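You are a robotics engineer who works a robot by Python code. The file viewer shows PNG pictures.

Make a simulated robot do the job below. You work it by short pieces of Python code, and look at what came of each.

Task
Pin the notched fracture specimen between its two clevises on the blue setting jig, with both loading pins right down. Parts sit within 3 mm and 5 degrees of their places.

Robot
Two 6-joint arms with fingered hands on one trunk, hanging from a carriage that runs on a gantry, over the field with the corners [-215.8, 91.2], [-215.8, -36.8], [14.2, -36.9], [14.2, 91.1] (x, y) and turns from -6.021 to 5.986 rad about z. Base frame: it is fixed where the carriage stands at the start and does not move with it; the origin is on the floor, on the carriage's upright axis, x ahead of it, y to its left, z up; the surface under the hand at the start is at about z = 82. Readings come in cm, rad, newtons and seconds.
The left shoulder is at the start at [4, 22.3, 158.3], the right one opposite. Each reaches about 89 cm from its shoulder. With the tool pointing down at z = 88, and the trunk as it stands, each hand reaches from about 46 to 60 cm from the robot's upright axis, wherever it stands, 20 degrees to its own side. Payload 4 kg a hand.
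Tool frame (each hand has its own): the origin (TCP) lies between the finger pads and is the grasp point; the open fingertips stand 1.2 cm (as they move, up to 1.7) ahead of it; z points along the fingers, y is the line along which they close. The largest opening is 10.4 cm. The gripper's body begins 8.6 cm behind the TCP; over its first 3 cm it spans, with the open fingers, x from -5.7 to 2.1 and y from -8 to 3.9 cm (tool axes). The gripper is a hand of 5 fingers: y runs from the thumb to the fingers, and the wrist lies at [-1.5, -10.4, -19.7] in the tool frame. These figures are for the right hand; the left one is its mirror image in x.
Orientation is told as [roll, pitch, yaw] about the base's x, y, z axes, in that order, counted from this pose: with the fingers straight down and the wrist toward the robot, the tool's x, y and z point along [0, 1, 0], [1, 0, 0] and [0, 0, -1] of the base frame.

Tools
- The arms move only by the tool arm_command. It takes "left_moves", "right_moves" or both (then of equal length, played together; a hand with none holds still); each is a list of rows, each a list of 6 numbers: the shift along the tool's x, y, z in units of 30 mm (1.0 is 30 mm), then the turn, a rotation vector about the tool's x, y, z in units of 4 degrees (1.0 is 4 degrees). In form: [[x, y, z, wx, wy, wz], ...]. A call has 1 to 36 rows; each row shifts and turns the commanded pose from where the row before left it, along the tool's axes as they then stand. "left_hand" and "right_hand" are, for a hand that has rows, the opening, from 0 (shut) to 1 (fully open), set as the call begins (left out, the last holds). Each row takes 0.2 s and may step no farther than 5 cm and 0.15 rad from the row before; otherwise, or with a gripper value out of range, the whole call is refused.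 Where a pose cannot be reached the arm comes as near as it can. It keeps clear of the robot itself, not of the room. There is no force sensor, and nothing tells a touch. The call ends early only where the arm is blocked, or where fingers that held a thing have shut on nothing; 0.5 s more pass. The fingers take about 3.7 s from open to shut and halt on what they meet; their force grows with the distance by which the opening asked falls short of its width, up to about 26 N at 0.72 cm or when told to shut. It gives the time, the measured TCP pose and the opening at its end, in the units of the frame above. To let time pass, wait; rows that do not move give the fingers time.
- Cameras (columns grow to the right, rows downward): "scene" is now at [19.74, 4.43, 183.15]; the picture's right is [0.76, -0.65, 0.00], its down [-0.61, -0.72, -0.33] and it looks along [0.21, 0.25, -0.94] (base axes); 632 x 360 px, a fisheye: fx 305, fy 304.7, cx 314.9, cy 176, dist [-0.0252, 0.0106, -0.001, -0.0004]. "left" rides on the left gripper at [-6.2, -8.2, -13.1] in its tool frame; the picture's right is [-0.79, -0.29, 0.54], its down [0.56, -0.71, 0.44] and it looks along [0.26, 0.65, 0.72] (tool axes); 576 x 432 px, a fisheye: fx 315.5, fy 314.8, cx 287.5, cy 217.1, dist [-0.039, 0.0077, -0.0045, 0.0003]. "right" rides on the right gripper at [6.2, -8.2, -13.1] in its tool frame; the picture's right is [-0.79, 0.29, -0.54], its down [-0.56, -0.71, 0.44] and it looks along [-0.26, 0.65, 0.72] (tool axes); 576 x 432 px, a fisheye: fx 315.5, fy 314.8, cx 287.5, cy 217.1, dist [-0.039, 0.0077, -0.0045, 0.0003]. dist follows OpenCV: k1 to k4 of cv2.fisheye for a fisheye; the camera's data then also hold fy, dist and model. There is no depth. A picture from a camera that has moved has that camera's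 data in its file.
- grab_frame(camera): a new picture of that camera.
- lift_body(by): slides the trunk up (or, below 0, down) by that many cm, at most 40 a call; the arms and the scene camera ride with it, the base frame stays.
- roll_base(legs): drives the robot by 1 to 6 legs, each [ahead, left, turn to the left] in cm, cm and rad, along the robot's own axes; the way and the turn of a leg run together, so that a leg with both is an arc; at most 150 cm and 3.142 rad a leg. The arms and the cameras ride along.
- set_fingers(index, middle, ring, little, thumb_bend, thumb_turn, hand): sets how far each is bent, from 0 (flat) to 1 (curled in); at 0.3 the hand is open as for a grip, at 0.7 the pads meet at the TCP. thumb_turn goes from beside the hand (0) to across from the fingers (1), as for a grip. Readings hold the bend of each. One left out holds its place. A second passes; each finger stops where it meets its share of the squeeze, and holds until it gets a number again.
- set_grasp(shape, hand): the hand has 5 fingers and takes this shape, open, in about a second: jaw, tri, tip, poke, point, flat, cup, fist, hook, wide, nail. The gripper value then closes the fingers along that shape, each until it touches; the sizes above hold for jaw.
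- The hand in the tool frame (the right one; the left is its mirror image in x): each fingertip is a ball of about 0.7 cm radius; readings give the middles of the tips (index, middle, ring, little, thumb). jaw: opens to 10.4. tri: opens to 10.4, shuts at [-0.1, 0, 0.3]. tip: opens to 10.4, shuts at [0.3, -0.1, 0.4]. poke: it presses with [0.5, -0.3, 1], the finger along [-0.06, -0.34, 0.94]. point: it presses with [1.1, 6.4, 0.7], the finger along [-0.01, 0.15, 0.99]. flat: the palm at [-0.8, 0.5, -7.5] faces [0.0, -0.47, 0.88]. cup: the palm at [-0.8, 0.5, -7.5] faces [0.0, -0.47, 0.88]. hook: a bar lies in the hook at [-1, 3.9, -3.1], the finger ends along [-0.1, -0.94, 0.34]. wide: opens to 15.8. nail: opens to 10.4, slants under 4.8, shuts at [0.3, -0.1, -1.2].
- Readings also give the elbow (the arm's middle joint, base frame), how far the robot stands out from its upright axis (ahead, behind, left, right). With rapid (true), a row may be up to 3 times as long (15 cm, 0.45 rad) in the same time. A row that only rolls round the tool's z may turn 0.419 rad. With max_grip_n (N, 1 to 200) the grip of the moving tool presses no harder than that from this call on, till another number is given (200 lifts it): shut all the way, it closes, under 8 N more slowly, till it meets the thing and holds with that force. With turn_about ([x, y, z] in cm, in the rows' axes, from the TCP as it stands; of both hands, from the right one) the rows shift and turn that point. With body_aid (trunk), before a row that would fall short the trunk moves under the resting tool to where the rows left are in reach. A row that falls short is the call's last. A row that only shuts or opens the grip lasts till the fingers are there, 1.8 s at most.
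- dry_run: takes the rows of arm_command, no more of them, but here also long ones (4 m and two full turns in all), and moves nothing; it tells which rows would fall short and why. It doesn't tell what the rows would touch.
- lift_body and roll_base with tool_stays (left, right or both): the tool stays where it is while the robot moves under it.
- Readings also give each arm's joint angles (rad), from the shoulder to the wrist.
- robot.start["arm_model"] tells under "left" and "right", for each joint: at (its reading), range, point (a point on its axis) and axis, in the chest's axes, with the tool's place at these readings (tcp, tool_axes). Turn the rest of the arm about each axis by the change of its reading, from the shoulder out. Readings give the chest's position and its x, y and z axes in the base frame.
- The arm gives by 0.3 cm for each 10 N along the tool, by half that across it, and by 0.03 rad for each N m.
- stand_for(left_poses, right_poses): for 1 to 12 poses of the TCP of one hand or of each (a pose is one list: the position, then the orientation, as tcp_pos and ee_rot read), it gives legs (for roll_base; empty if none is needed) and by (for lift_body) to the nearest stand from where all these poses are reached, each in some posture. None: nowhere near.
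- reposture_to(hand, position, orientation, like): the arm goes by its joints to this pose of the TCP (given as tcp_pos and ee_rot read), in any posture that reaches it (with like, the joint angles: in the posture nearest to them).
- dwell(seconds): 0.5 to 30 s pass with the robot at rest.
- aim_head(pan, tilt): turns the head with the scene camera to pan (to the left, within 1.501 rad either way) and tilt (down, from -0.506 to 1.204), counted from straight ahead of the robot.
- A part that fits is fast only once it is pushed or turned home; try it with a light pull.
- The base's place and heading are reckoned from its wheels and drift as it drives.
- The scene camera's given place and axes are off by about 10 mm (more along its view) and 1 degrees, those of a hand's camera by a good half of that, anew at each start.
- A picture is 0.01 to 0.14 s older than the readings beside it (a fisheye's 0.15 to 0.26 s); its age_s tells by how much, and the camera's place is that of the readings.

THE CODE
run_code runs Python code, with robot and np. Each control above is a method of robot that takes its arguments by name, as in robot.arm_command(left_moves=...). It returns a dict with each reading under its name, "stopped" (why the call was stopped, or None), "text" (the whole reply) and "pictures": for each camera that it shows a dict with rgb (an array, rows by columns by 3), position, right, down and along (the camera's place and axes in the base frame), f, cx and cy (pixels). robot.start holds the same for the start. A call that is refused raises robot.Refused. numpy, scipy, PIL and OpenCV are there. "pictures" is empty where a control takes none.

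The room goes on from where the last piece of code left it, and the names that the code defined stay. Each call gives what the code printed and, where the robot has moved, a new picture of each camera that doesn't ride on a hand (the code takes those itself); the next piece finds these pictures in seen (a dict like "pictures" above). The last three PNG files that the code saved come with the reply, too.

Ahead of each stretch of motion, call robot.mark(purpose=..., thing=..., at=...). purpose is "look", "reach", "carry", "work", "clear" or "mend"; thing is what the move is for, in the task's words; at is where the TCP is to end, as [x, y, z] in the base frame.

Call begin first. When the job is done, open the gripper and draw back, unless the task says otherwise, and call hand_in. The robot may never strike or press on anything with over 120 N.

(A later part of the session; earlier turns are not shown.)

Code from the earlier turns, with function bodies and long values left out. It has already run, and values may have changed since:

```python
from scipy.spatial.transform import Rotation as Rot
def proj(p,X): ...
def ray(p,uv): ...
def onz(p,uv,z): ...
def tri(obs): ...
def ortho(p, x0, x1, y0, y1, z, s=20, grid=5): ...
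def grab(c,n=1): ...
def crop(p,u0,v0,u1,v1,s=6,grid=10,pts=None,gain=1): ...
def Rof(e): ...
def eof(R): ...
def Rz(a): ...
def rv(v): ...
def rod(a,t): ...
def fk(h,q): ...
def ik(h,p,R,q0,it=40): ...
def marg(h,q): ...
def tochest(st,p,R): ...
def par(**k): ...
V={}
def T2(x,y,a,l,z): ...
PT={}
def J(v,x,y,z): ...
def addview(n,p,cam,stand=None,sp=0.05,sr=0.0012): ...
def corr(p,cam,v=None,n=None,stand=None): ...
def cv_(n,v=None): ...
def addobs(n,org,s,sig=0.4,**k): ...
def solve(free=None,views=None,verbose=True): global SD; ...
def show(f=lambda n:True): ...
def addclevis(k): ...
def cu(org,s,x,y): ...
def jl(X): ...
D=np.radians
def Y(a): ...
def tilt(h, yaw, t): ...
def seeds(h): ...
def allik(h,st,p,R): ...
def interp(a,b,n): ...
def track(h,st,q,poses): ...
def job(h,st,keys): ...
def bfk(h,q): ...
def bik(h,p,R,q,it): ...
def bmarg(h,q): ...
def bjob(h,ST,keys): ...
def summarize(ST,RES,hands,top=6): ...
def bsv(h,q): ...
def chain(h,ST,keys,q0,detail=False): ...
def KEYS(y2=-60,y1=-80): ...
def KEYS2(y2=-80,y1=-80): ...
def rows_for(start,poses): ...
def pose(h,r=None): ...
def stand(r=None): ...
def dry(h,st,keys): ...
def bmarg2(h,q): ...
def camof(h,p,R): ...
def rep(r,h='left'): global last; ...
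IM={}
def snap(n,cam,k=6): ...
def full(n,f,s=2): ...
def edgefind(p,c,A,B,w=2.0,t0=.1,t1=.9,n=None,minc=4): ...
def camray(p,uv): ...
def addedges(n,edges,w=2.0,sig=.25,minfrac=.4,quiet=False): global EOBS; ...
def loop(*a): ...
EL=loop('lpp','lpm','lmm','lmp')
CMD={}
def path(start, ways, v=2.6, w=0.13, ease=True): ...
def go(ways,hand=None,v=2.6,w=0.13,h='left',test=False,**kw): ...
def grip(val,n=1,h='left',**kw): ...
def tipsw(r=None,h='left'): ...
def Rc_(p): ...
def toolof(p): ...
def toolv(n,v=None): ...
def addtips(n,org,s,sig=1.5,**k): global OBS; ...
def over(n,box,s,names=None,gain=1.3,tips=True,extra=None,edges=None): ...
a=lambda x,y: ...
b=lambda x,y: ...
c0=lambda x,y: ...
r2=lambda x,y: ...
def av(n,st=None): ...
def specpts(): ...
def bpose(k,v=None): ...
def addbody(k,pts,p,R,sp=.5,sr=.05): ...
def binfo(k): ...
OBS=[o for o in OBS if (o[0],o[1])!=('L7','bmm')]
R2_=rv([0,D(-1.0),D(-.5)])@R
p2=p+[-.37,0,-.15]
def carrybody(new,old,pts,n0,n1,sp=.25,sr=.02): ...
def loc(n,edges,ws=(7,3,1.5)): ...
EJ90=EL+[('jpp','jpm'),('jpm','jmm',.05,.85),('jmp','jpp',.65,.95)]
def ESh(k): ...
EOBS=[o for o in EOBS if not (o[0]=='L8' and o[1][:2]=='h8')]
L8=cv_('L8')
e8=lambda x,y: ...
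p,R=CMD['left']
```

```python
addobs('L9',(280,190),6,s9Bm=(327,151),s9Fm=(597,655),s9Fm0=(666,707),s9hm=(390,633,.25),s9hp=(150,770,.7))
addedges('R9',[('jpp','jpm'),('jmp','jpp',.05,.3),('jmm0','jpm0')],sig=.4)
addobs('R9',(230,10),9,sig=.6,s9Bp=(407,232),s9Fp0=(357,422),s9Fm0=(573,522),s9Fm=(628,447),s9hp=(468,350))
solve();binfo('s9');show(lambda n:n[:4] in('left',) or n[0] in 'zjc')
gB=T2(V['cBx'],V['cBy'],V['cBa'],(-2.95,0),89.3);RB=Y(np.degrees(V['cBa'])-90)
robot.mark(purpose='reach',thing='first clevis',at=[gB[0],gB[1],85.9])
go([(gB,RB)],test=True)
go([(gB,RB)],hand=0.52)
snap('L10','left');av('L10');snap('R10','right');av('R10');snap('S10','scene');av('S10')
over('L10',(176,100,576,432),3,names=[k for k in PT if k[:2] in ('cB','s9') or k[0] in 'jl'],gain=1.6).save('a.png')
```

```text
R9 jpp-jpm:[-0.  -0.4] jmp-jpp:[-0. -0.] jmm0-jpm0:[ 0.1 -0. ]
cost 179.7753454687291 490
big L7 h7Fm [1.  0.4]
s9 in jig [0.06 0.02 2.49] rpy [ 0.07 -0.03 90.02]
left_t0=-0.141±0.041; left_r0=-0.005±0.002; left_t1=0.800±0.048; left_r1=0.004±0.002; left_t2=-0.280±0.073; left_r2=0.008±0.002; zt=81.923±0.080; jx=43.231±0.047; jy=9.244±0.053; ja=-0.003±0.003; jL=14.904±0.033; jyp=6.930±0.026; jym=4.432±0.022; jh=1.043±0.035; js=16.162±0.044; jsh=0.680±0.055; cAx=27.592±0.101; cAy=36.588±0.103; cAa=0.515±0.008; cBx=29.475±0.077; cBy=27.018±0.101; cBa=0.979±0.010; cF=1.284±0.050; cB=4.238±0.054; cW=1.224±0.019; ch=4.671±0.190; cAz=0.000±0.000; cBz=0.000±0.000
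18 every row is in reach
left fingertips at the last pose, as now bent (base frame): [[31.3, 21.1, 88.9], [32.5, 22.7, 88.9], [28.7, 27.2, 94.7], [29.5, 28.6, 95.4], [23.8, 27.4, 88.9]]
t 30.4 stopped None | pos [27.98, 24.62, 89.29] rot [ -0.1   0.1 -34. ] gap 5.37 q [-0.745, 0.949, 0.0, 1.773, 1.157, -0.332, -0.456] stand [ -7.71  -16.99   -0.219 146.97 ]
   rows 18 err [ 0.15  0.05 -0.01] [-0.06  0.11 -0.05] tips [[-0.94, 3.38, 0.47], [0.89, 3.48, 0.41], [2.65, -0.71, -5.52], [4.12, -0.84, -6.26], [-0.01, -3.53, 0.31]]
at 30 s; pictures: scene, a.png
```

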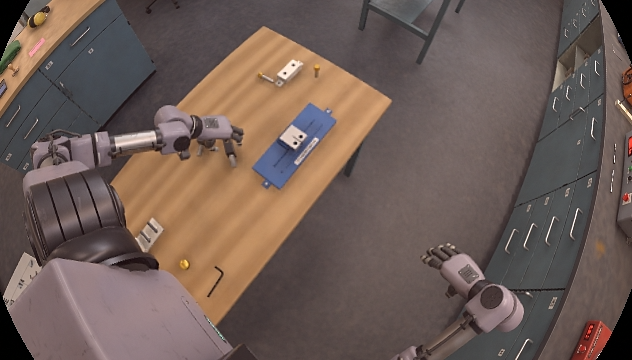

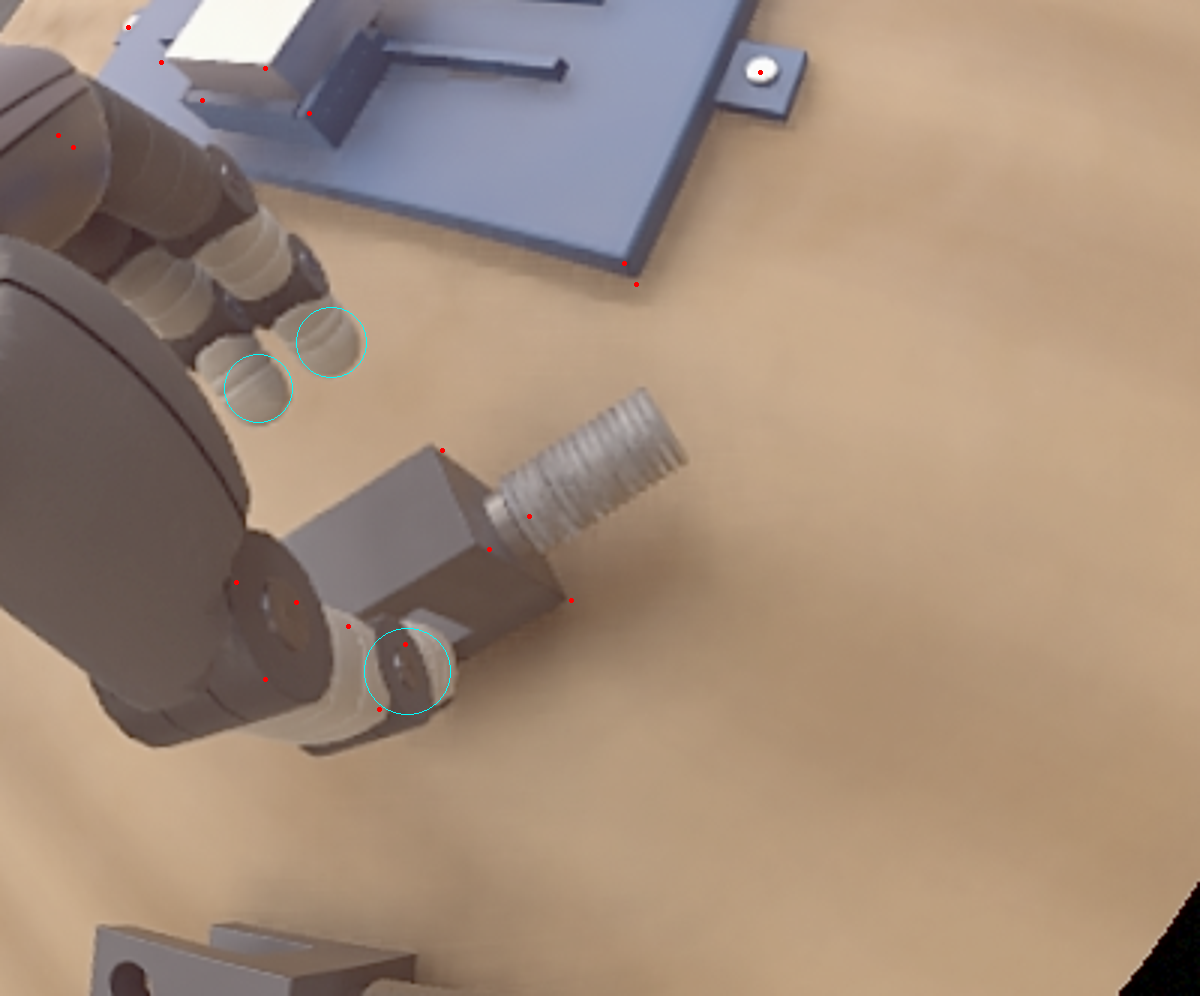

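```python
over('L10',(255,220,415,340),8,names=[],tips=False,gain=1.8).save('a.png')
over('L10',(195,395,345,432),9,names=[],tips=False,gain=1.8).save('b.png')
over('L10',(200,30,470,205),5,names=[],tips=False,gain=1.3).save('c.png')
```

```text
at 30 s; pictures: a.png, b.png, c.png
```

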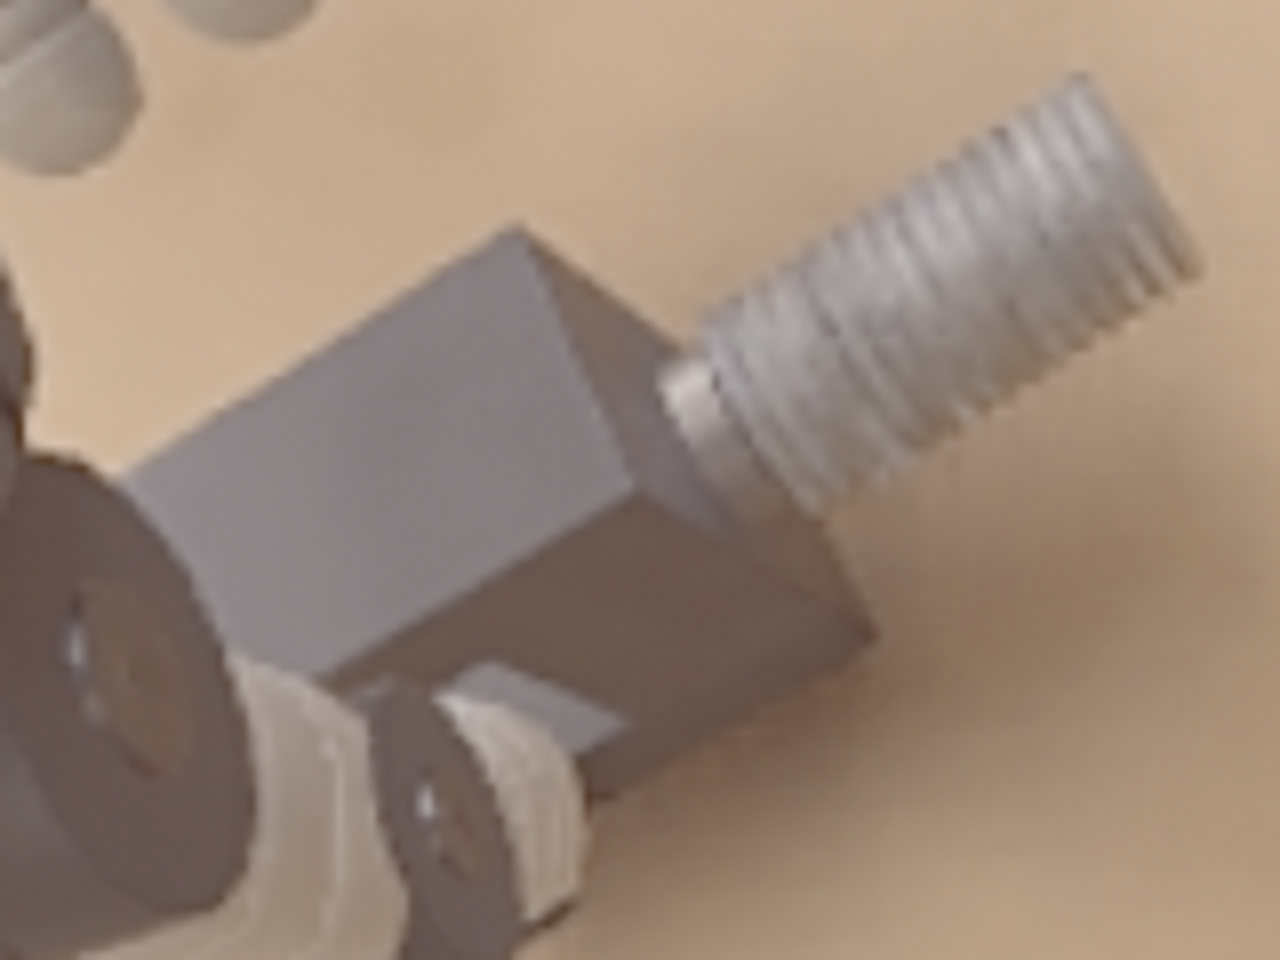

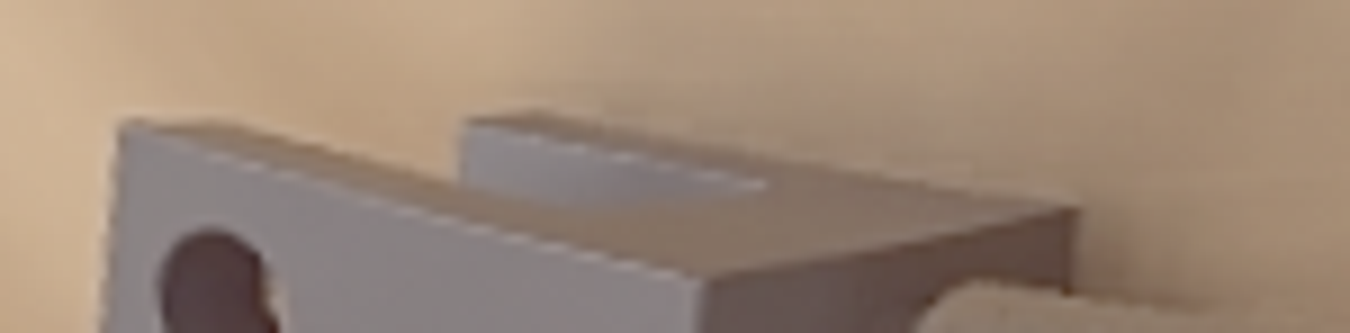

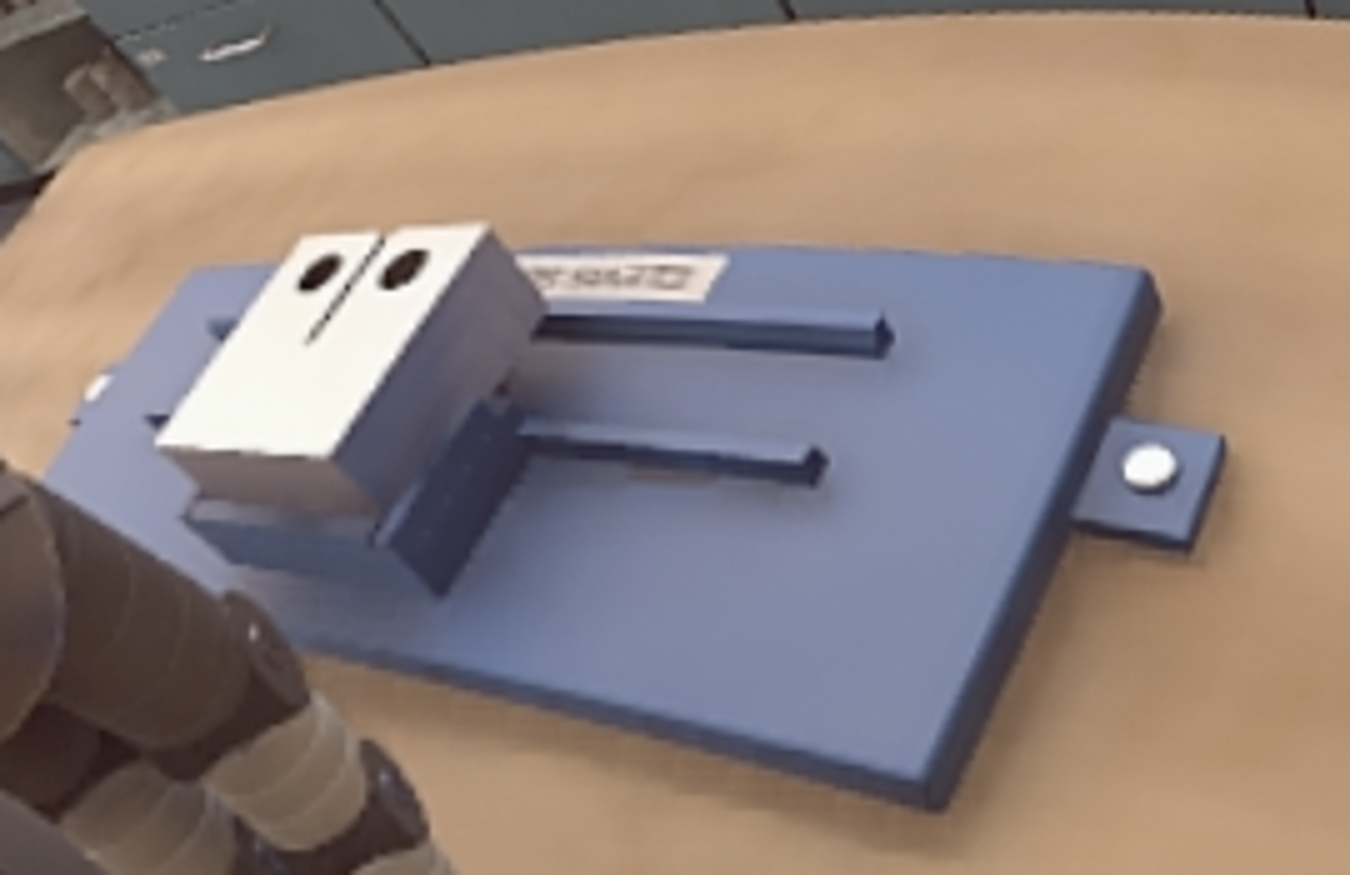

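```python
par(cS=(2.2,.6),cT=(1,.3),cT0=(1,.3))
def clevpts():
    d={}
    for t,zf in (('',lambda v:v['ch']),('0',lambda v:0),('1',lambda v:v['cT0']),('2',lambda v:v['ch']-v['cT'])):
        d['h'+t]=lambda v,zf=zf:(0,0,zf(v))
        for ny,sy in (('p',1),('m',-1)):
            for nx,xf in (('F',lambda v:v['cF']),('B',lambda v:-v['cB']),('S',lambda v:-v['cS'])):
                d[nx+ny+t]=lambda v,xf=xf,sy=sy,zf=zf:(xf(v),sy*v['cW'],zf(v))
    return d
for k in ('cA','cB'):
    for nm,f in clevpts().items(): PT[k+nm]=lambda v,f=f,k=k:(lambda l:T2(v[k+'x'],v[k+'y'],v[k+'a'],l,v['zt']+l[2]))(f(v))
addobs('L10',(255,220),8,cBBm=(519,220),cBBp=(638,489),cBBp0=(880,635),cBSp2=(494,660,.6),cBSp1=(632,720,.6))
addobs('L10',(195,395),9,sig=.5,cAFm=(120,121),cAFm2=(228,120,1.2),cAFm1=(463,119),cAFm0=(540,110,1.2),cASm1=(770,184),cABm=(703,281),cABm0=(1082,206))
addobs('L10',(200,30),5,s9Bm=(155,445),s9Bp=(332,457),s9Fp=(489,222),s9Fm=(303,235),s9Fp0=(550,308),s9hm=(320,272,.25),s9hp=(403,270,.25),jmp=(921,783),jmp0=(945,813),jmm=(1147,267),jsm=(1150,467),lmm=(727,256),lmp=(704,300))
addtips('L10',(176,100),3,i=(328,342),m=(258,389),t=(412,668))
solve();binfo('s9');show(lambda n:n[:4] in('left',) or n[0] in 'zjc' or n=='sh')
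print(toolv('L10')[0],CMD['left'][0])
```

```text
cost 237.51906270553675 546
big L7 h7Fm [1.  0.4]
big L10 cASm1 [1.4 0.2]
s9 in jig [0.06 0.02 2.45] rpy [-0.32  0.16 90.02]
left_t0=-0.156±0.037; left_r0=-0.006±0.002; left_t1=0.779±0.043; left_r1=0.005±0.002; left_t2=-0.290±0.069; left_r2=0.009±0.002; zt=81.919±0.073; jx=43.227±0.045; jy=9.240±0.049; ja=-0.003±0.002; jL=14.900±0.029; jyp=6.921±0.024; jym=4.438±0.021; jh=1.056±0.031; js=16.171±0.036; sh=2.425±0.021; jsh=0.659±0.041; cAx=27.668±0.086; cAy=36.601±0.082; cAa=0.515±0.006; cBx=29.505±0.066; cBy=27.086±0.074; cBa=0.972±0.007; cF=1.229±0.046; cB=4.165±0.047; cW=1.215±0.012; ch=5.029±0.047; cAz=-0.000±0.000; cBz=-0.000±0.000; cS=2.144±0.056; cT=1.280±0.076; cT0=1.156±0.070
[27.90143673 24.84671029 89.22173371] [27.82863339 24.56985089 89.3       ]
at 30 s; pictures: none, as the robot has not moved
```

```python
CMD['left']=(CMD['left'][0]+[.09,.14,-.05],CMD['left'][1])
gB=T2(V['cBx'],V['cBy'],V['cBa'],(-3.15,0),V['zt']+4.7);RB=Y(np.degrees(V['cBa'])-90)
gB+=CMD['left'][0]-toolv('L10')[0]
go([(gB+[0,0,1.5],RB),(gB,RB)],v=1.0)
snap('L11','left');av('L11')
EJb=[('jmp','jmm'),('jmp0','jmm0',.05,.4),('jmp0','jpp0',.05,.4),('s9Bp','s9Fp'),('s9Bp','s9Bm'),('s9Bm','s9Fm')]
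def EC(k): return [(k+'Bm',k+'Fm',.05,.5),(k+'Bm',k+'Bp'),(k+'Bp',k+'Bp0'),(k+'Bm',k+'Bm0',.05,.4)]
loc('L11',EJb+EC('cB')[:1])
p,R=toolv('L11');print(R.T@(T2(V['cBx'],V['cBy'],V['cBa'],(-3.15,0),V['zt']+4.7)-p))
over('L11',(230,170,430,350),6,names=[k for k in PT if k[:2] in ('cB',)],gain=1.7).save('a.png')
```

```text
t 31.5 stopped None | pos [27.67, 24.26, 86.74] rot [ -0.3  -0.1 -34. ] gap 5.37 q [-0.661, 0.846, 0.0, 1.698, 1.204, -0.401, -0.6] stand [ -7.73  -17.     -0.219 146.97 ]
   rows 4 err [-0.08 -0.09  0.09] [-0.27  0.11  0.28] tips [[-0.94, 3.38, 0.47], [0.89, 3.48, 0.41], [2.65, -0.71, -5.52], [4.12, -0.84, -6.26], [-0.01, -3.53, 0.31]]
L11 jmp-jmm:[-0.7 -0.5] jmp0-jmm0:[0.5 0.5] jmp0-jpp0:[-0.5 -0.2] s9Bp-s9Fp:[0.1 0.2] s9Bp-s9Bm:[ 0.1 -0.1] s9Bm-s9Fm:[-0.1  0. ] cBBm-cBFm:[-0.1  0.1]
[ 0.09635946 -0.04139968  0.09798573]
at 32 s; pictures: scene, a.png
```

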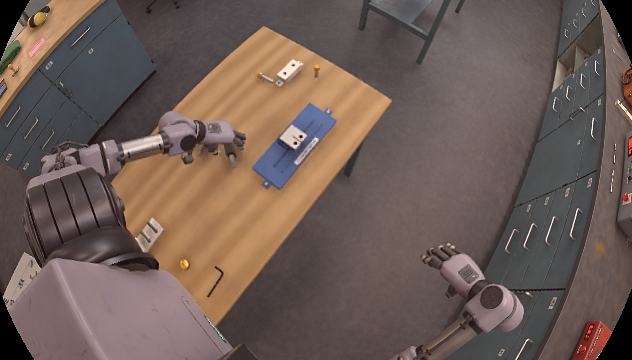

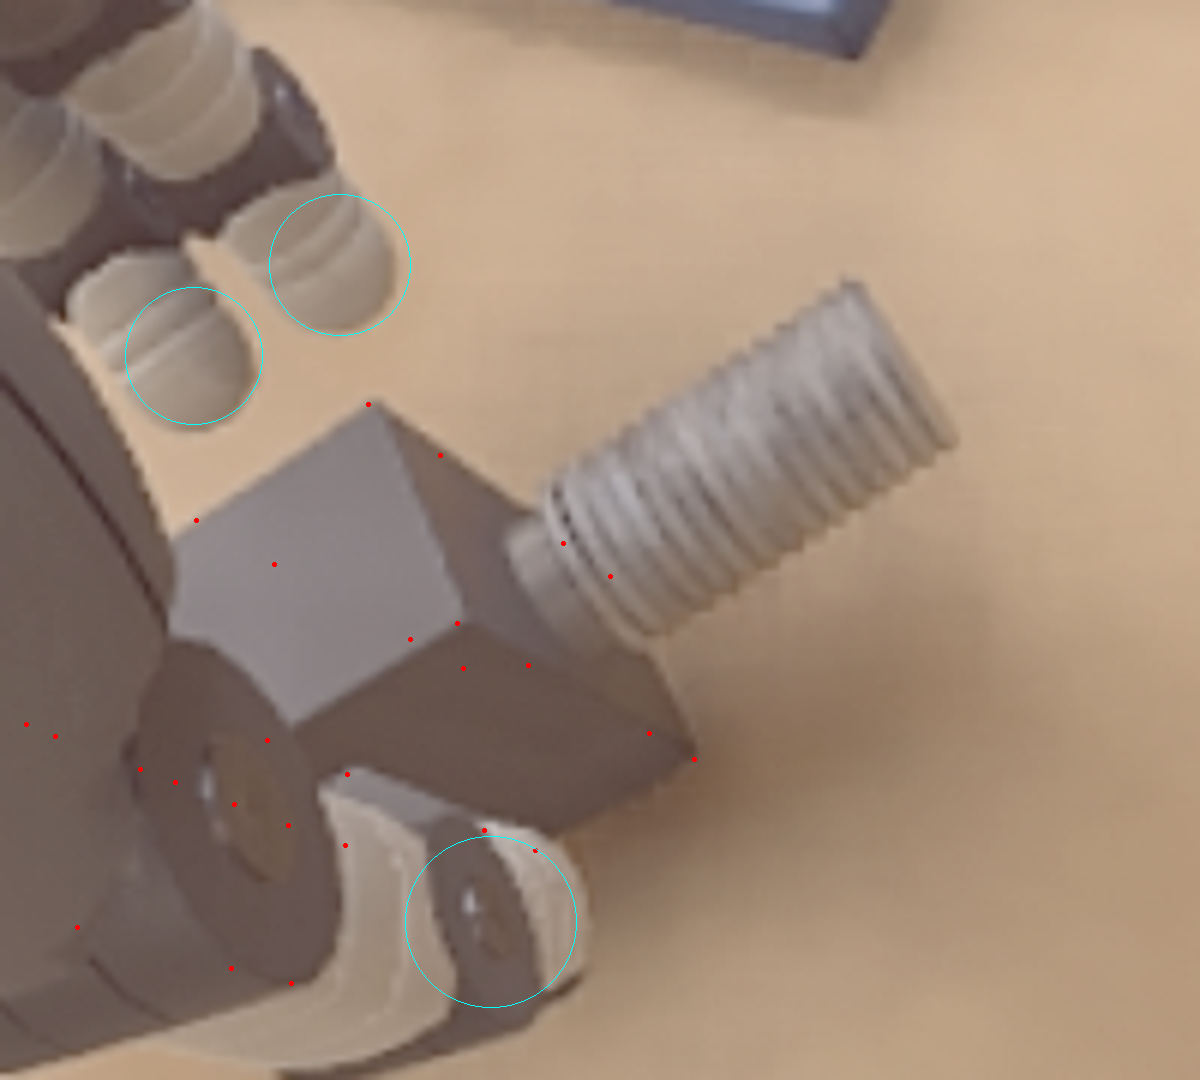

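```python
addobs('L11',(230,170),6,cBBm=(375,398),cBBp=(467,618),cBBp0=(697,753),cBSp2=(355,766,.6))
addtips('L11',(230,170),6,i=(328,264),m=(190,362),t=(502,915))
p,R=CMD['left']
go([(p+[0,0,-.12],R)],hand=0.0,max_grip_n=20)
grip(0.0)
snap('L12','left');av('L12')
over('L12',(230,170,430,350),5,names=[],gain=1.7).save('a.png')
robot.mark(purpose='carry',thing='first clevis',at=J(V,4.5,0,5.8).tolist())
p,R=CMD['left']
go([(p+[0,0,3],R)],v=1.0)
snap('L13','left');av('L13')
over('L13',(230,170,430,350),5,names=[],gain=1.7).save('b.png')
```

```text
t 32.2 stopped None | pos [27.78, 24.23, 86.56] rot [ -0.3  -0.1 -34. ] gap 4.39 q [-0.658, 0.843, 0.0, 1.695, 1.204, -0.403, -0.606] stand [ -7.73  -16.99   -0.219 146.97 ]
   rows 1 err [ 0.03 -0.12  0.03] [-0.27  0.11  0.28] tips [[-0.83, 2.77, 0.42], [1.0, 2.81, 0.39], [2.65, -0.71, -5.52], [4.12, -0.84, -6.26], [-0.02, -2.92, 0.33]]
t 32.9 stopped None | pos [27.82, 24.21, 86.57] rot [ -0.3  -0.1 -34. ] gap 2.49 q [-0.658, 0.843, 0.0, 1.695, 1.204, -0.403, -0.606] stand [ -7.71  -17.01   -0.219 146.97 ]
   tips [[-0.7, 1.68, 0.36], [1.0, 1.63, 0.44], [2.65, -0.71, -5.52], [4.12, -0.84, -6.26], [0.0, -2.18, 0.3]] bend [0.62, 0.62, 0.95, 0.96, 0.58, 1.0]
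t 34.8 stopped None | pos [27.57, 24.2, 89.52] rot [ -0.3  -0.1 -34. ] gap 1.54 q [-0.759, 0.949, 0.0, 1.791, 1.114, -0.328, -0.412] stand [ -7.74  -17.01   -0.219 146.97 ]
   rows 4 err [-0.18 -0.15 -0.01] [-0.27  0.11  0.28] tips [[-0.7, 1.55, 0.4], [0.94, 1.5, 0.4], [2.71, -0.47, -6.46], [4.25, -0.74, -7.1], [-0.04, -1.88, 0.34]]
at 35 s; pictures: scene, a.png, b.png
```

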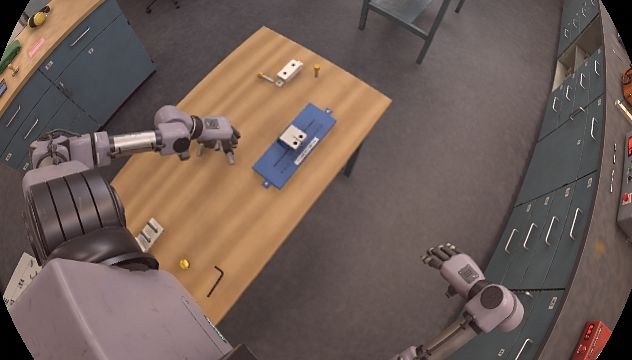

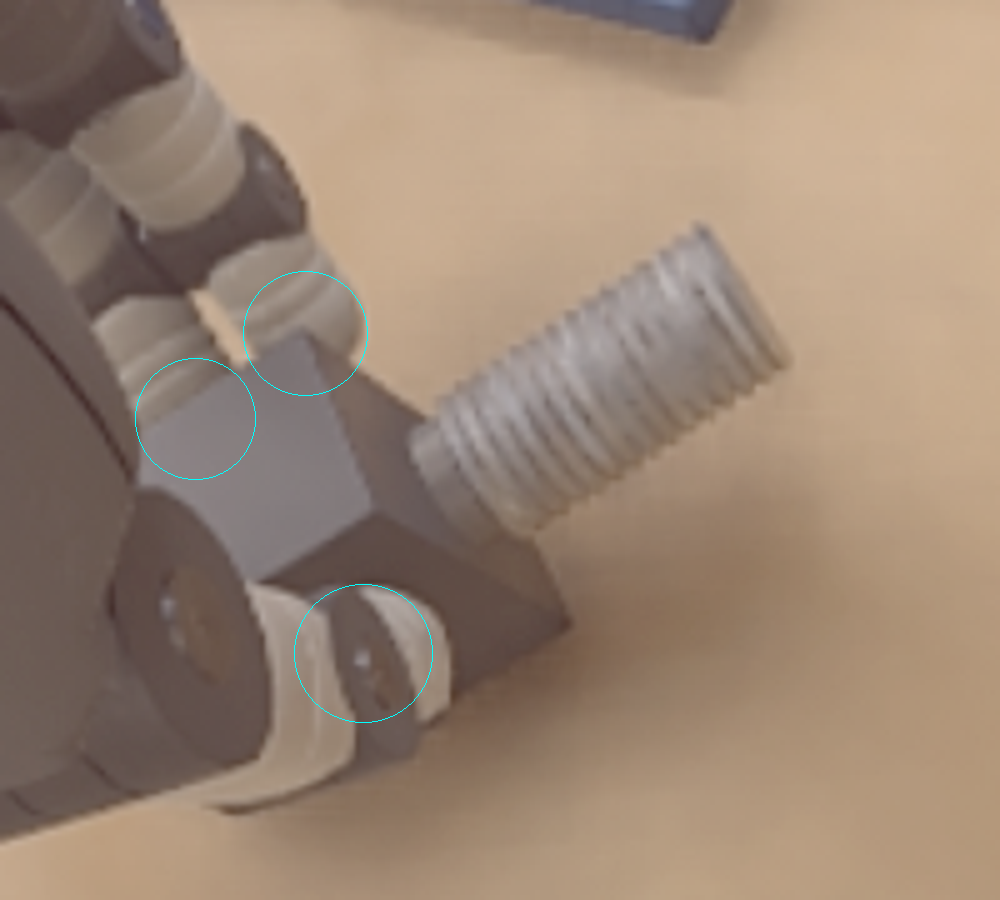

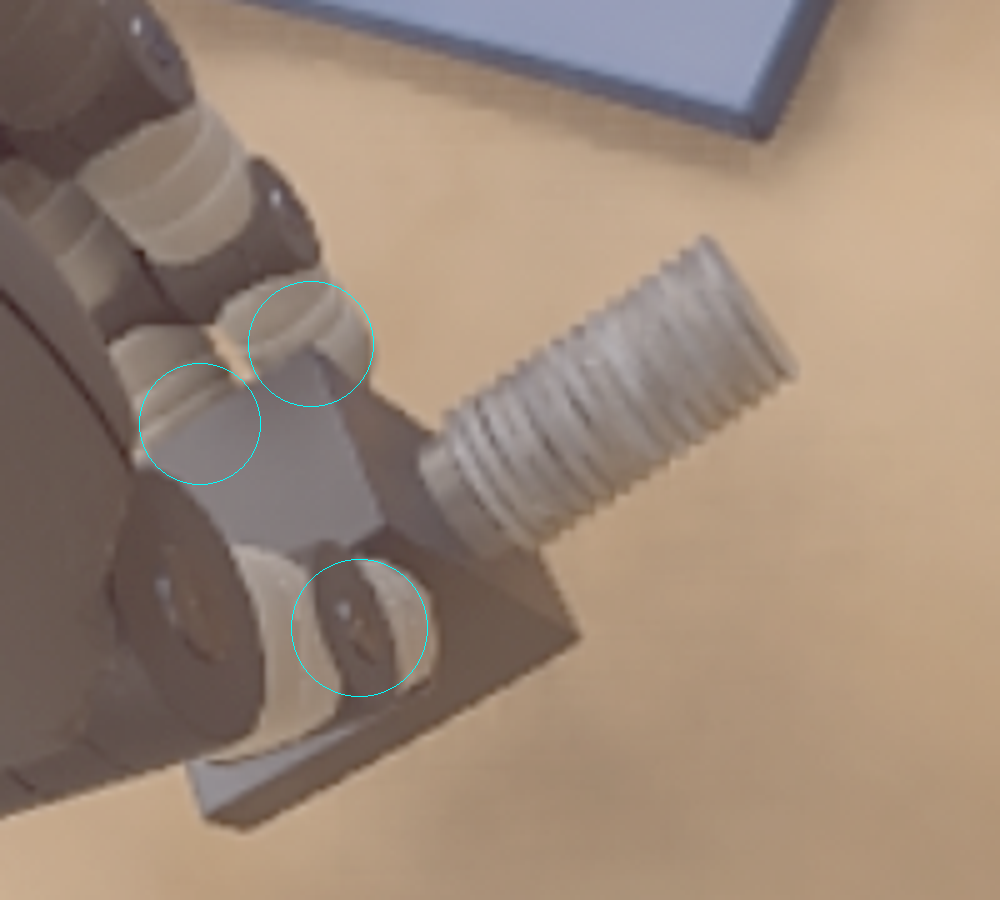

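```python
loc('L13',EJb)
addbody('b13',clevpts(),np.array([V['cBx'],V['cBy'],V['zt']+3]),Rz(V['cBa']),.3,.06)
addobs('L13',(230,170),5,b13Bm=(313,345,.6),b13Bp=(385,525),b13Bp0=(582,636),b13Fp0=(247,832,.6),b13Fp1=(202,819,.6))
solve(verbose=False)
def ECh(k): return [(k+'Bm',k+'Fm',.05,.35),(k+'Bm',k+'Bp'),(k+'Bp0',k+'Fp0'),(k+'Bp0',k+'Bm0',.05,.55),(k+'Bm',k+'Bm0',.2,.45),(k+'Fp1',k+'Sp1',.05,.7)]
addedges('L13',ECh('b13'),w=2)
solve();show(lambda n:n[:4] in('left',) or n[0] in 'zjc' or n=='sh')
def inhand(k,n):
    p,R=toolv(n);pb,Rb=bpose(k);return R.T@(pb-p),R.T@Rb
binfo('b13');o,Ro=inhand('b13','L13');print(o,Ro.round(3),[SD['b13.'+c].round(3) for c in 'xyzabc'])
```

```text
L13 jmp-jmm:[-0.7 -0.1] jmp0-jmm0:[0.5 0.4] jmp0-jpp0:none s9Bp-s9Fp:[-0.1  0.2] s9Bp-s9Bm:none s9Bm-s9Fm:[-0.3  0.1]
L13 b13Bm-b13Fm:[0.7 0.7] b13Bm-b13Bp:[-0.2  0. ] b13Bp0-b13Fp0:[-0.7 -0.3] b13Bp0-b13Bm0:[-0. -0.] b13Bm-b13Bm0:[-0.1 -0.2] b13Fp1-b13Sp1:[-0.5 -0.4]
cost 278.9539649554786 604
big L7 h7Fm [1.  0.4]
big L10 cAFm1 [-1.3 -0.3]
big L10 cASm1 [1.3 0.2]
left_t0=-0.166±0.034; left_r0=-0.007±0.002; left_t1=0.779±0.040; left_r1=0.005±0.001; left_t2=-0.299±0.065; left_r2=0.008±0.002; zt=81.870±0.065; jx=43.219±0.043; jy=9.225±0.047; ja=-0.003±0.002; jL=14.885±0.027; jyp=6.910±0.023; jym=4.434±0.021; jh=1.148±0.022; js=16.163±0.034; sh=2.450±0.020; jsh=0.738±0.037; cAx=27.668±0.078; cAy=36.564±0.073; cAa=0.516±0.006; cBx=29.517±0.059; cBy=27.036±0.066; cBa=0.975±0.005; cF=1.218±0.045; cB=4.165±0.046; cW=1.223±0.009; ch=5.031±0.034; cAz=0.000±0.000; cBz=-0.000±0.000; cS=2.155±0.051; cT=1.255±0.054; cT0=1.184±0.034
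b13 in jig [-13.97  17.76   2.79] rpy [ 0.62  0.03 56.69]
[ 3.25919893 -0.20823467  4.77909024] [[ 1.    -0.012 -0.004]
 [-0.012 -1.     0.008]
 [-0.004 -0.008 -1.   ]] [np.float64(0.078), np.float64(0.116), np.float64(0.108), np.float64(0.004), np.float64(0.007), np.float64(0.005)]
at 35 s; pictures: none, as the robot has not moved
```

```python
def target_tool(o,Ro,pb,Rb): R=Rb@Ro.T; return pb-R@o,R
pT,RT=target_tool(o,Ro,J(V,5.3,0,2.5),Rz(np.pi+V['ja']))
p,R=CMD['left']
def slerp(Ra,Rb,t): return rv(Rot.from_matrix(Rb@Ra.T).as_rotvec()*t)@Ra
W=[(np.array([33,21.5,92.9]),slerp(R,RT,.25)),(pT+[-.3,.5,3.7],RT),(pT+[0,0,1.5],RT),(pT,RT)]
go(W,test=True)
go(W,w=.12)
snap('L14','left');av('L14');snap('R14','right');av('R14')
carrybody('b14','b13',clevpts(),'L13','L14',.15,.015)
over('L14',(176,100,576,432),3,names=[k for k in PT if k[:3] in ('b14',) or k[0] in 'jl' or k[:2]=='s9'],gain=1.6).save('a.png');over('R14',(240,10,340,100),9,names=[]).save('b.png')
```

```text
20 every row is in reach
left fingertips at the last pose, as now bent (base frame): [[52.5, 10.8, 88.8], [50.8, 10.8, 88.8], [49.0, 8.8, 95.7], [47.4, 8.5, 96.3], [51.7, 7.4, 88.9]]
t 39.5 stopped None | pos [51.62, 9.33, 89.16] rot [-0.2 -0.4 89.4] gap 1.53 q [0.517, 0.009, 0.0, 0.707, -0.639, -1.41, 1.939] stand [ -7.75  -17.01   -0.219 146.97 ]
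   rows 21 err [-0.14 -0.   -0.  ] [-0.08  0.07  0.21] tips [[-0.7, 1.55, 0.4], [0.94, 1.5, 0.4], [2.71, -0.47, -6.46], [4.25, -0.74, -7.1], [-0.04, -1.88, 0.34]]
at 40 s; pictures: scene, a.png, b.png
```

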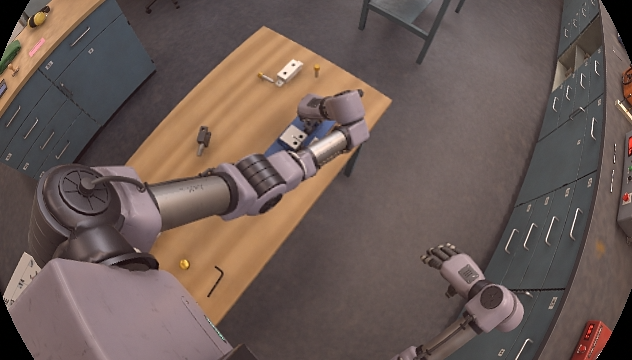

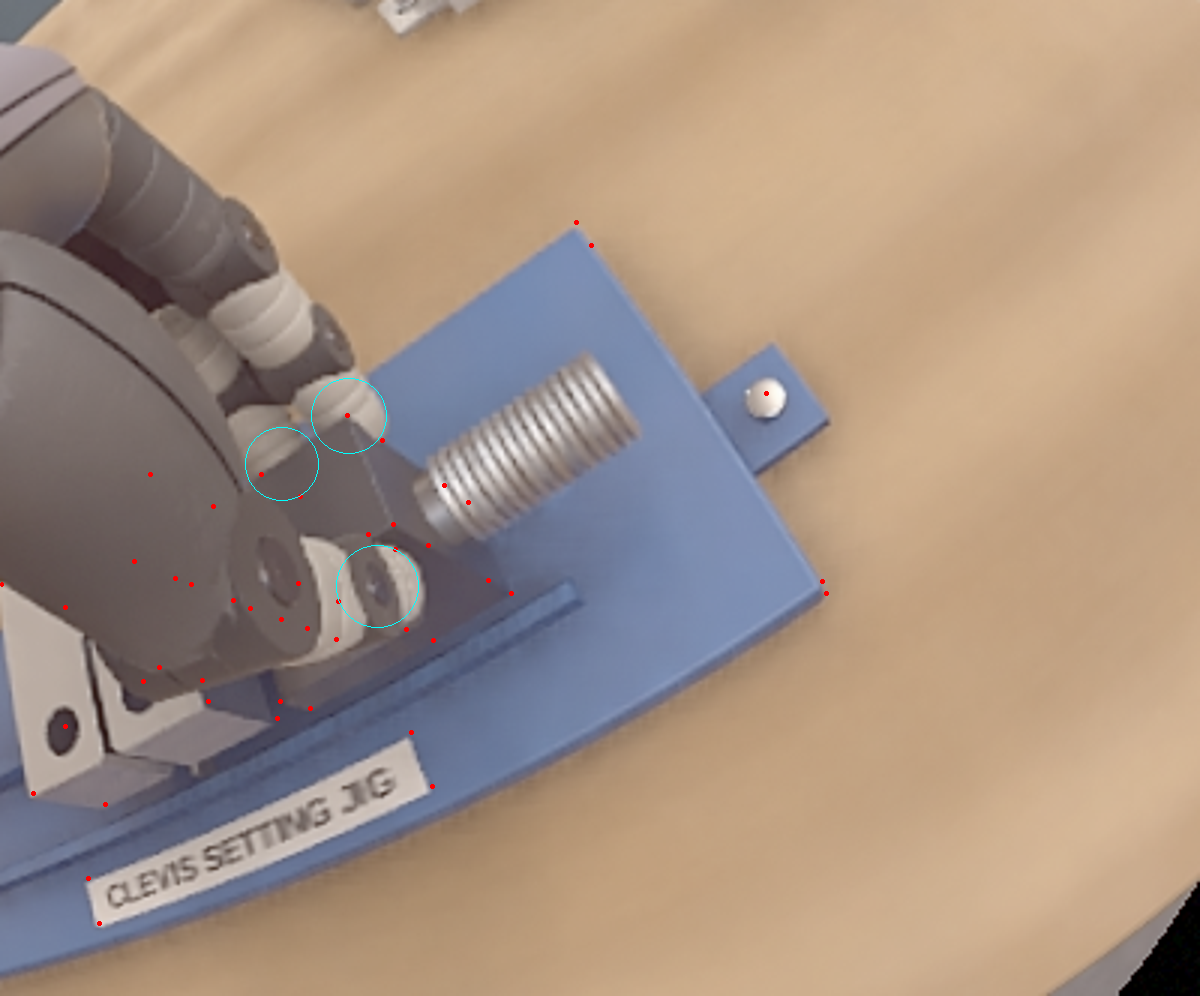

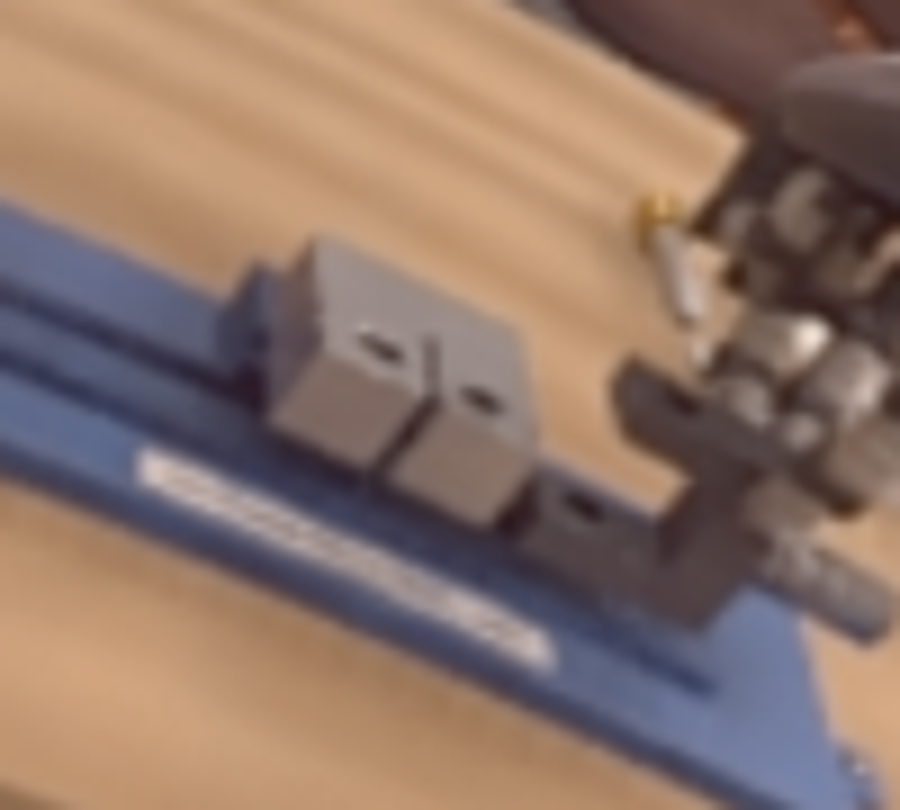

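```python
EJ14=EL+[('jpp','jpm'),('jpm','jmm',.05,.7),('jmp','jpp',.78,.97),('s9Fp','s9Bp',.05,.6),('s9Fp0','s9Fm0')]
loc('L14',EJ14)
carrybody('b14','b13',clevpts(),'L13','L14',.08,.008);binfo('b14')
addedges('L14',ECh('b14'),w=2)
addedges('R14',[('jmp','jpp',.05,.3),('jmm0','jpm0'),('s9Fp0','s9Fm0'),('s9Bp','s9Bm'),('jmp','jmm')],sig=.4)
addobs('R14',(240,10),9,sig=.6,s9hp=(381,348,.3),s9hm=(482,399,.3),b14h1=(585,505),b14Bp0=(700,633),b14Fm=(630,355))
solve();binfo('b14');binfo('s9');print(toolv('L14')[0],CMD['left'][0]);show(lambda n:n in('zt','jh','cT0','cT','ch','sh','cF'))
```

```text
L14 lpp-lpm:[0.2 0.2] lpm-lmm:[0.1 0. ] lmm-lmp:[0.2 0.2] lmp-lpp:[-0.  -0.2] jpp-jpm:[-0.1 -0.2] jpm-jmm:[ 0. -0.] jmp-jpp:[0.2 0.1] s9Fp-s9Bp:[-0.2 -0.2] s9Fp0-s9Fm0:[-0.   0.1]
b14 in jig [ 5.18 -0.01  2.3 ] rpy [   0.02   -0.14 -179.76]
L14 b14Bm-b14Fm:[0.4 0.3] b14Bm-b14Bp:[1.1 1.1] b14Bp0-b14Fp0:[-0.3 -0.6] b14Bp0-b14Bm0:[-0.1  0.2] b14Bm-b14Bm0:[ 0.6 -0.1] b14Fp1-b14Sp1:[0.3 0. ]
R14 jmp-jpp:[0.4 0.4] jmm0-jpm0:[ 0.2 -0. ] s9Fp0-s9Fm0:[0.4 0.5] s9Bp-s9Bm:[0.2 0.3] jmp-jmm:none
cost 298.8686260103836 652
big L7 h7Fm [1.  0.4]
big L10 cAFm1 [-1.4 -0.2]
b14 in jig [ 5.21 -0.07  2.38] rpy [   0.02    0.41 -179.79]
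s9 in jig [0.04 0.03 2.49] rpy [-0.24  0.07 90.02]
[51.65151887  9.32110375 88.96400339] [51.76022885  9.33158953 89.16410014]
zt=81.843±0.054; jh=1.146±0.021; sh=2.454±0.019; cF=1.211±0.041; ch=5.036±0.031; cT=1.249±0.053; cT0=1.208±0.026
at 40 s; pictures: none, as the robot has not moved
```

```python
p,R=CMD['left']
go([(p+[-.1,.04,-1.15],R),(p+[-1.3,.04,-1.15],R)],v=.4)
snap('L15','left');av('L15');snap('R15','right');av('R15')
loc('L15',EJ14)
carrybody('b15','b14',clevpts(),'L14','L15',.08,.008);binfo('b15')
addedges('L15',ECh('b15'),w=2)
over('L15',(176,200,436,400),5,names=[k for k in PT if k[:3] in ('b15',) or k[0] in 'jl' or k[:2]=='s9'],gain=1.8,tips=False).save('a.png');over('R15',(240,10,340,100),9,names=[],gain=1.8).save('b.png')
```

```text
t 41.2 stopped None | pos [50.51, 9.25, 88.01] rot [-0.2 -0.4 89.4] gap 1.53 q [0.48, 0.005, 0.0, 0.728, -0.644, -1.398, 1.951] stand [ -7.75  -17.     -0.219 146.97 ]
   rows 7 err [ 0.05 -0.12 -0.  ] [-0.08  0.07  0.21] tips [[-0.7, 1.55, 0.4], [0.97, 1.39, 0.37], [2.72, -0.42, -6.53], [4.27, -0.7, -7.13], [-0.05, -1.97, 0.31]]
L15 lpp-lpm:[0.2 0.1] lpm-lmm:[0.1 0. ] lmm-lmp:[0.1 0. ] lmp-lpp:[-0.  -0.1] jpp-jpm:[-0.  -0.1] jpm-jmm:[ 0.  -0.1] jmp-jpp:[0.2 0.2] s9Fp-s9Bp:[-0.  -0.1] s9Fp0-s9Fm0:[-0.1  0.1]
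b15 in jig [ 4.15 -0.02  1.27] rpy [   0.04    0.45 -179.87]
L15 b15Bm-b15Fm:[ 0.1 -0.2] b15Bm-b15Bp:[-0.3 -0.5] b15Bp0-b15Fp0:[-0.   0.1] b15Bp0-b15Bm0:[0.1 0.5] b15Bm-b15Bm0:[-0.1 -0.8] b15Fp1-b15Sp1:[0.9 0.8]
at 41 s; pictures: scene, a.png, b.png
```

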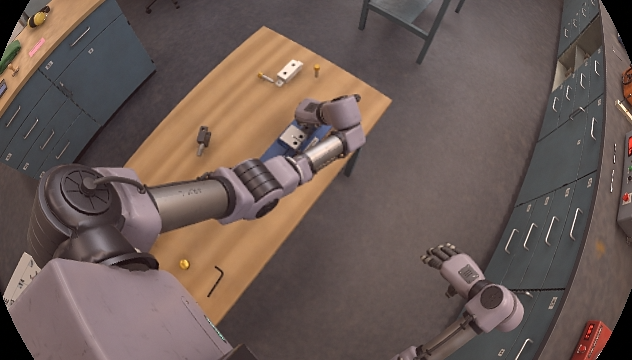

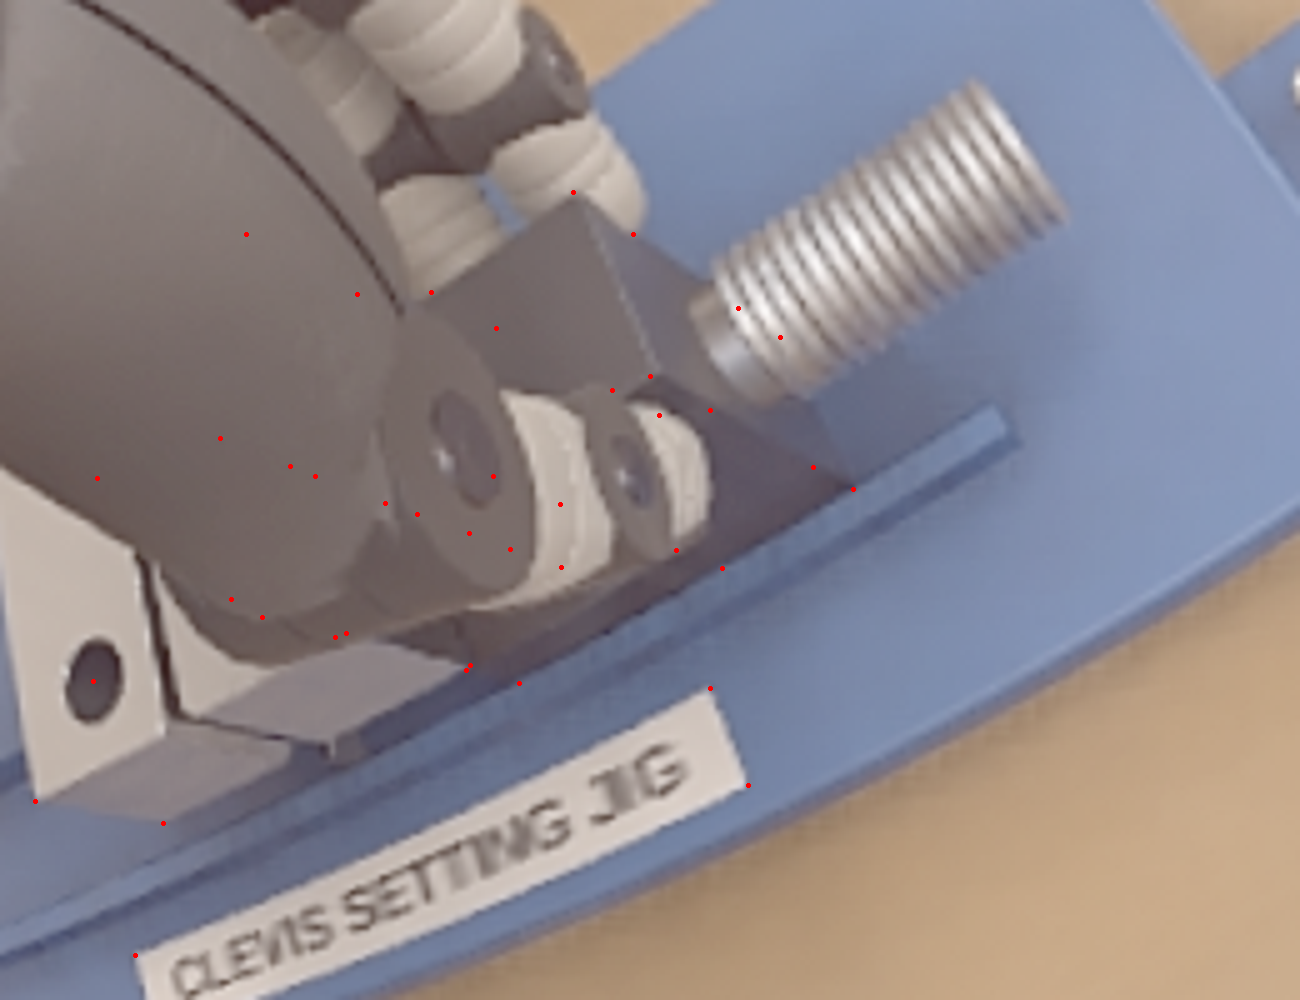

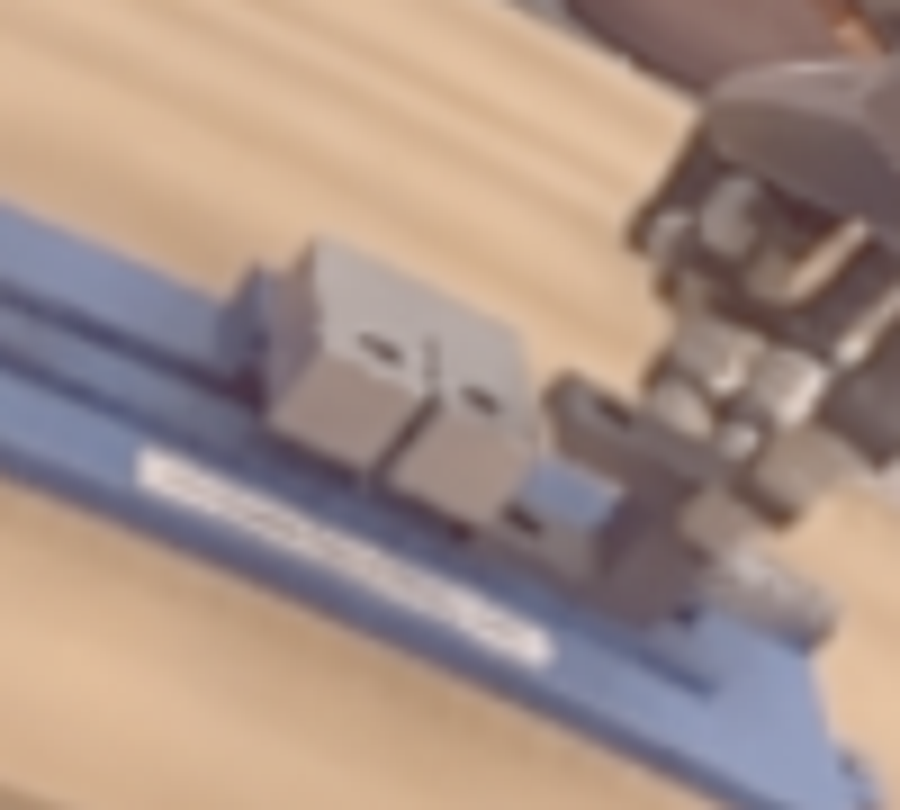

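```python
p,R=CMD['left']
robot.mark(purpose='work',thing='first clevis',at=(p+[-2.85,0,-.06]).tolist())
go([(p+[-.1,0,-.06],R),(p+[-2.85,0.01,-.06],R)],v=.4)
snap('L16','left');av('L16');snap('R16','right');av('R16')
loc('L16',EJ14[:7])
carrybody('b16','b14',clevpts(),'L14','L16',.08,.01);binfo('b16')
addedges('L16',[e for e in ECh('b16') if e[1]!='b16Fp0'],w=2.5)
solve(lambda k:k[:4] in('L16_','b16.'),['L16']);binfo('b16')
over('L16',(176,200,436,400),5,names=[k for k in PT if k[:3] in ('b16',) or k[0] in 'jl' or k[:2]=='s9'],gain=1.8,tips=False).save('a.png');over('R16',(240,10,340,100),9,names=[],gain=1.8).save('b.png')
```

```text
t 43.3 stopped None | pos [47.57, 9.29, 87.97] rot [-0.3 -0.4 89.3] gap 1.53 q [0.365, -0.005, 0.0, 0.911, -0.648, -1.456, 1.916] stand [ -7.72  -17.     -0.219 146.97 ]
   rows 9 err [-0.04 -0.09  0.02] [-0.08 -0.05  0.1 ] tips [[-0.7, 1.55, 0.4], [0.97, 1.39, 0.37], [2.72, -0.42, -6.53], [4.27, -0.7, -7.13], [-0.05, -1.97, 0.31]]
L16 lpp-lpm:[0.3 0.2] lpm-lmm:[ 0.1 -0. ] lmm-lmp:[0.1 0.1] lmp-lpp:[-0.  -0.1] jpp-jpm:[-0.1 -0.3] jpm-jmm:[-0.1 -0.2] jmp-jpp:[0.1 0.1]
b16 in jig [ 1.33 -0.01  1.25] rpy [   0.16    0.56 -179.95]
L16 b16Bm-b16Fm:[ 0.1 -0.3] b16Bm-b16Bp:[-0.3 -0.6] b16Bp0-b16Bm0:[0.8 1. ] b16Bm-b16Bm0:[-0.3 -1.1] b16Fp1-b16Sp1:[-0.7 -0.3]
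cost 20.472124911880364 24
b16 in jig [1.38 0.05 1.22] rpy [ -0.41   0.91 179.84]
at 43 s; pictures: scene, a.png, b.png
```

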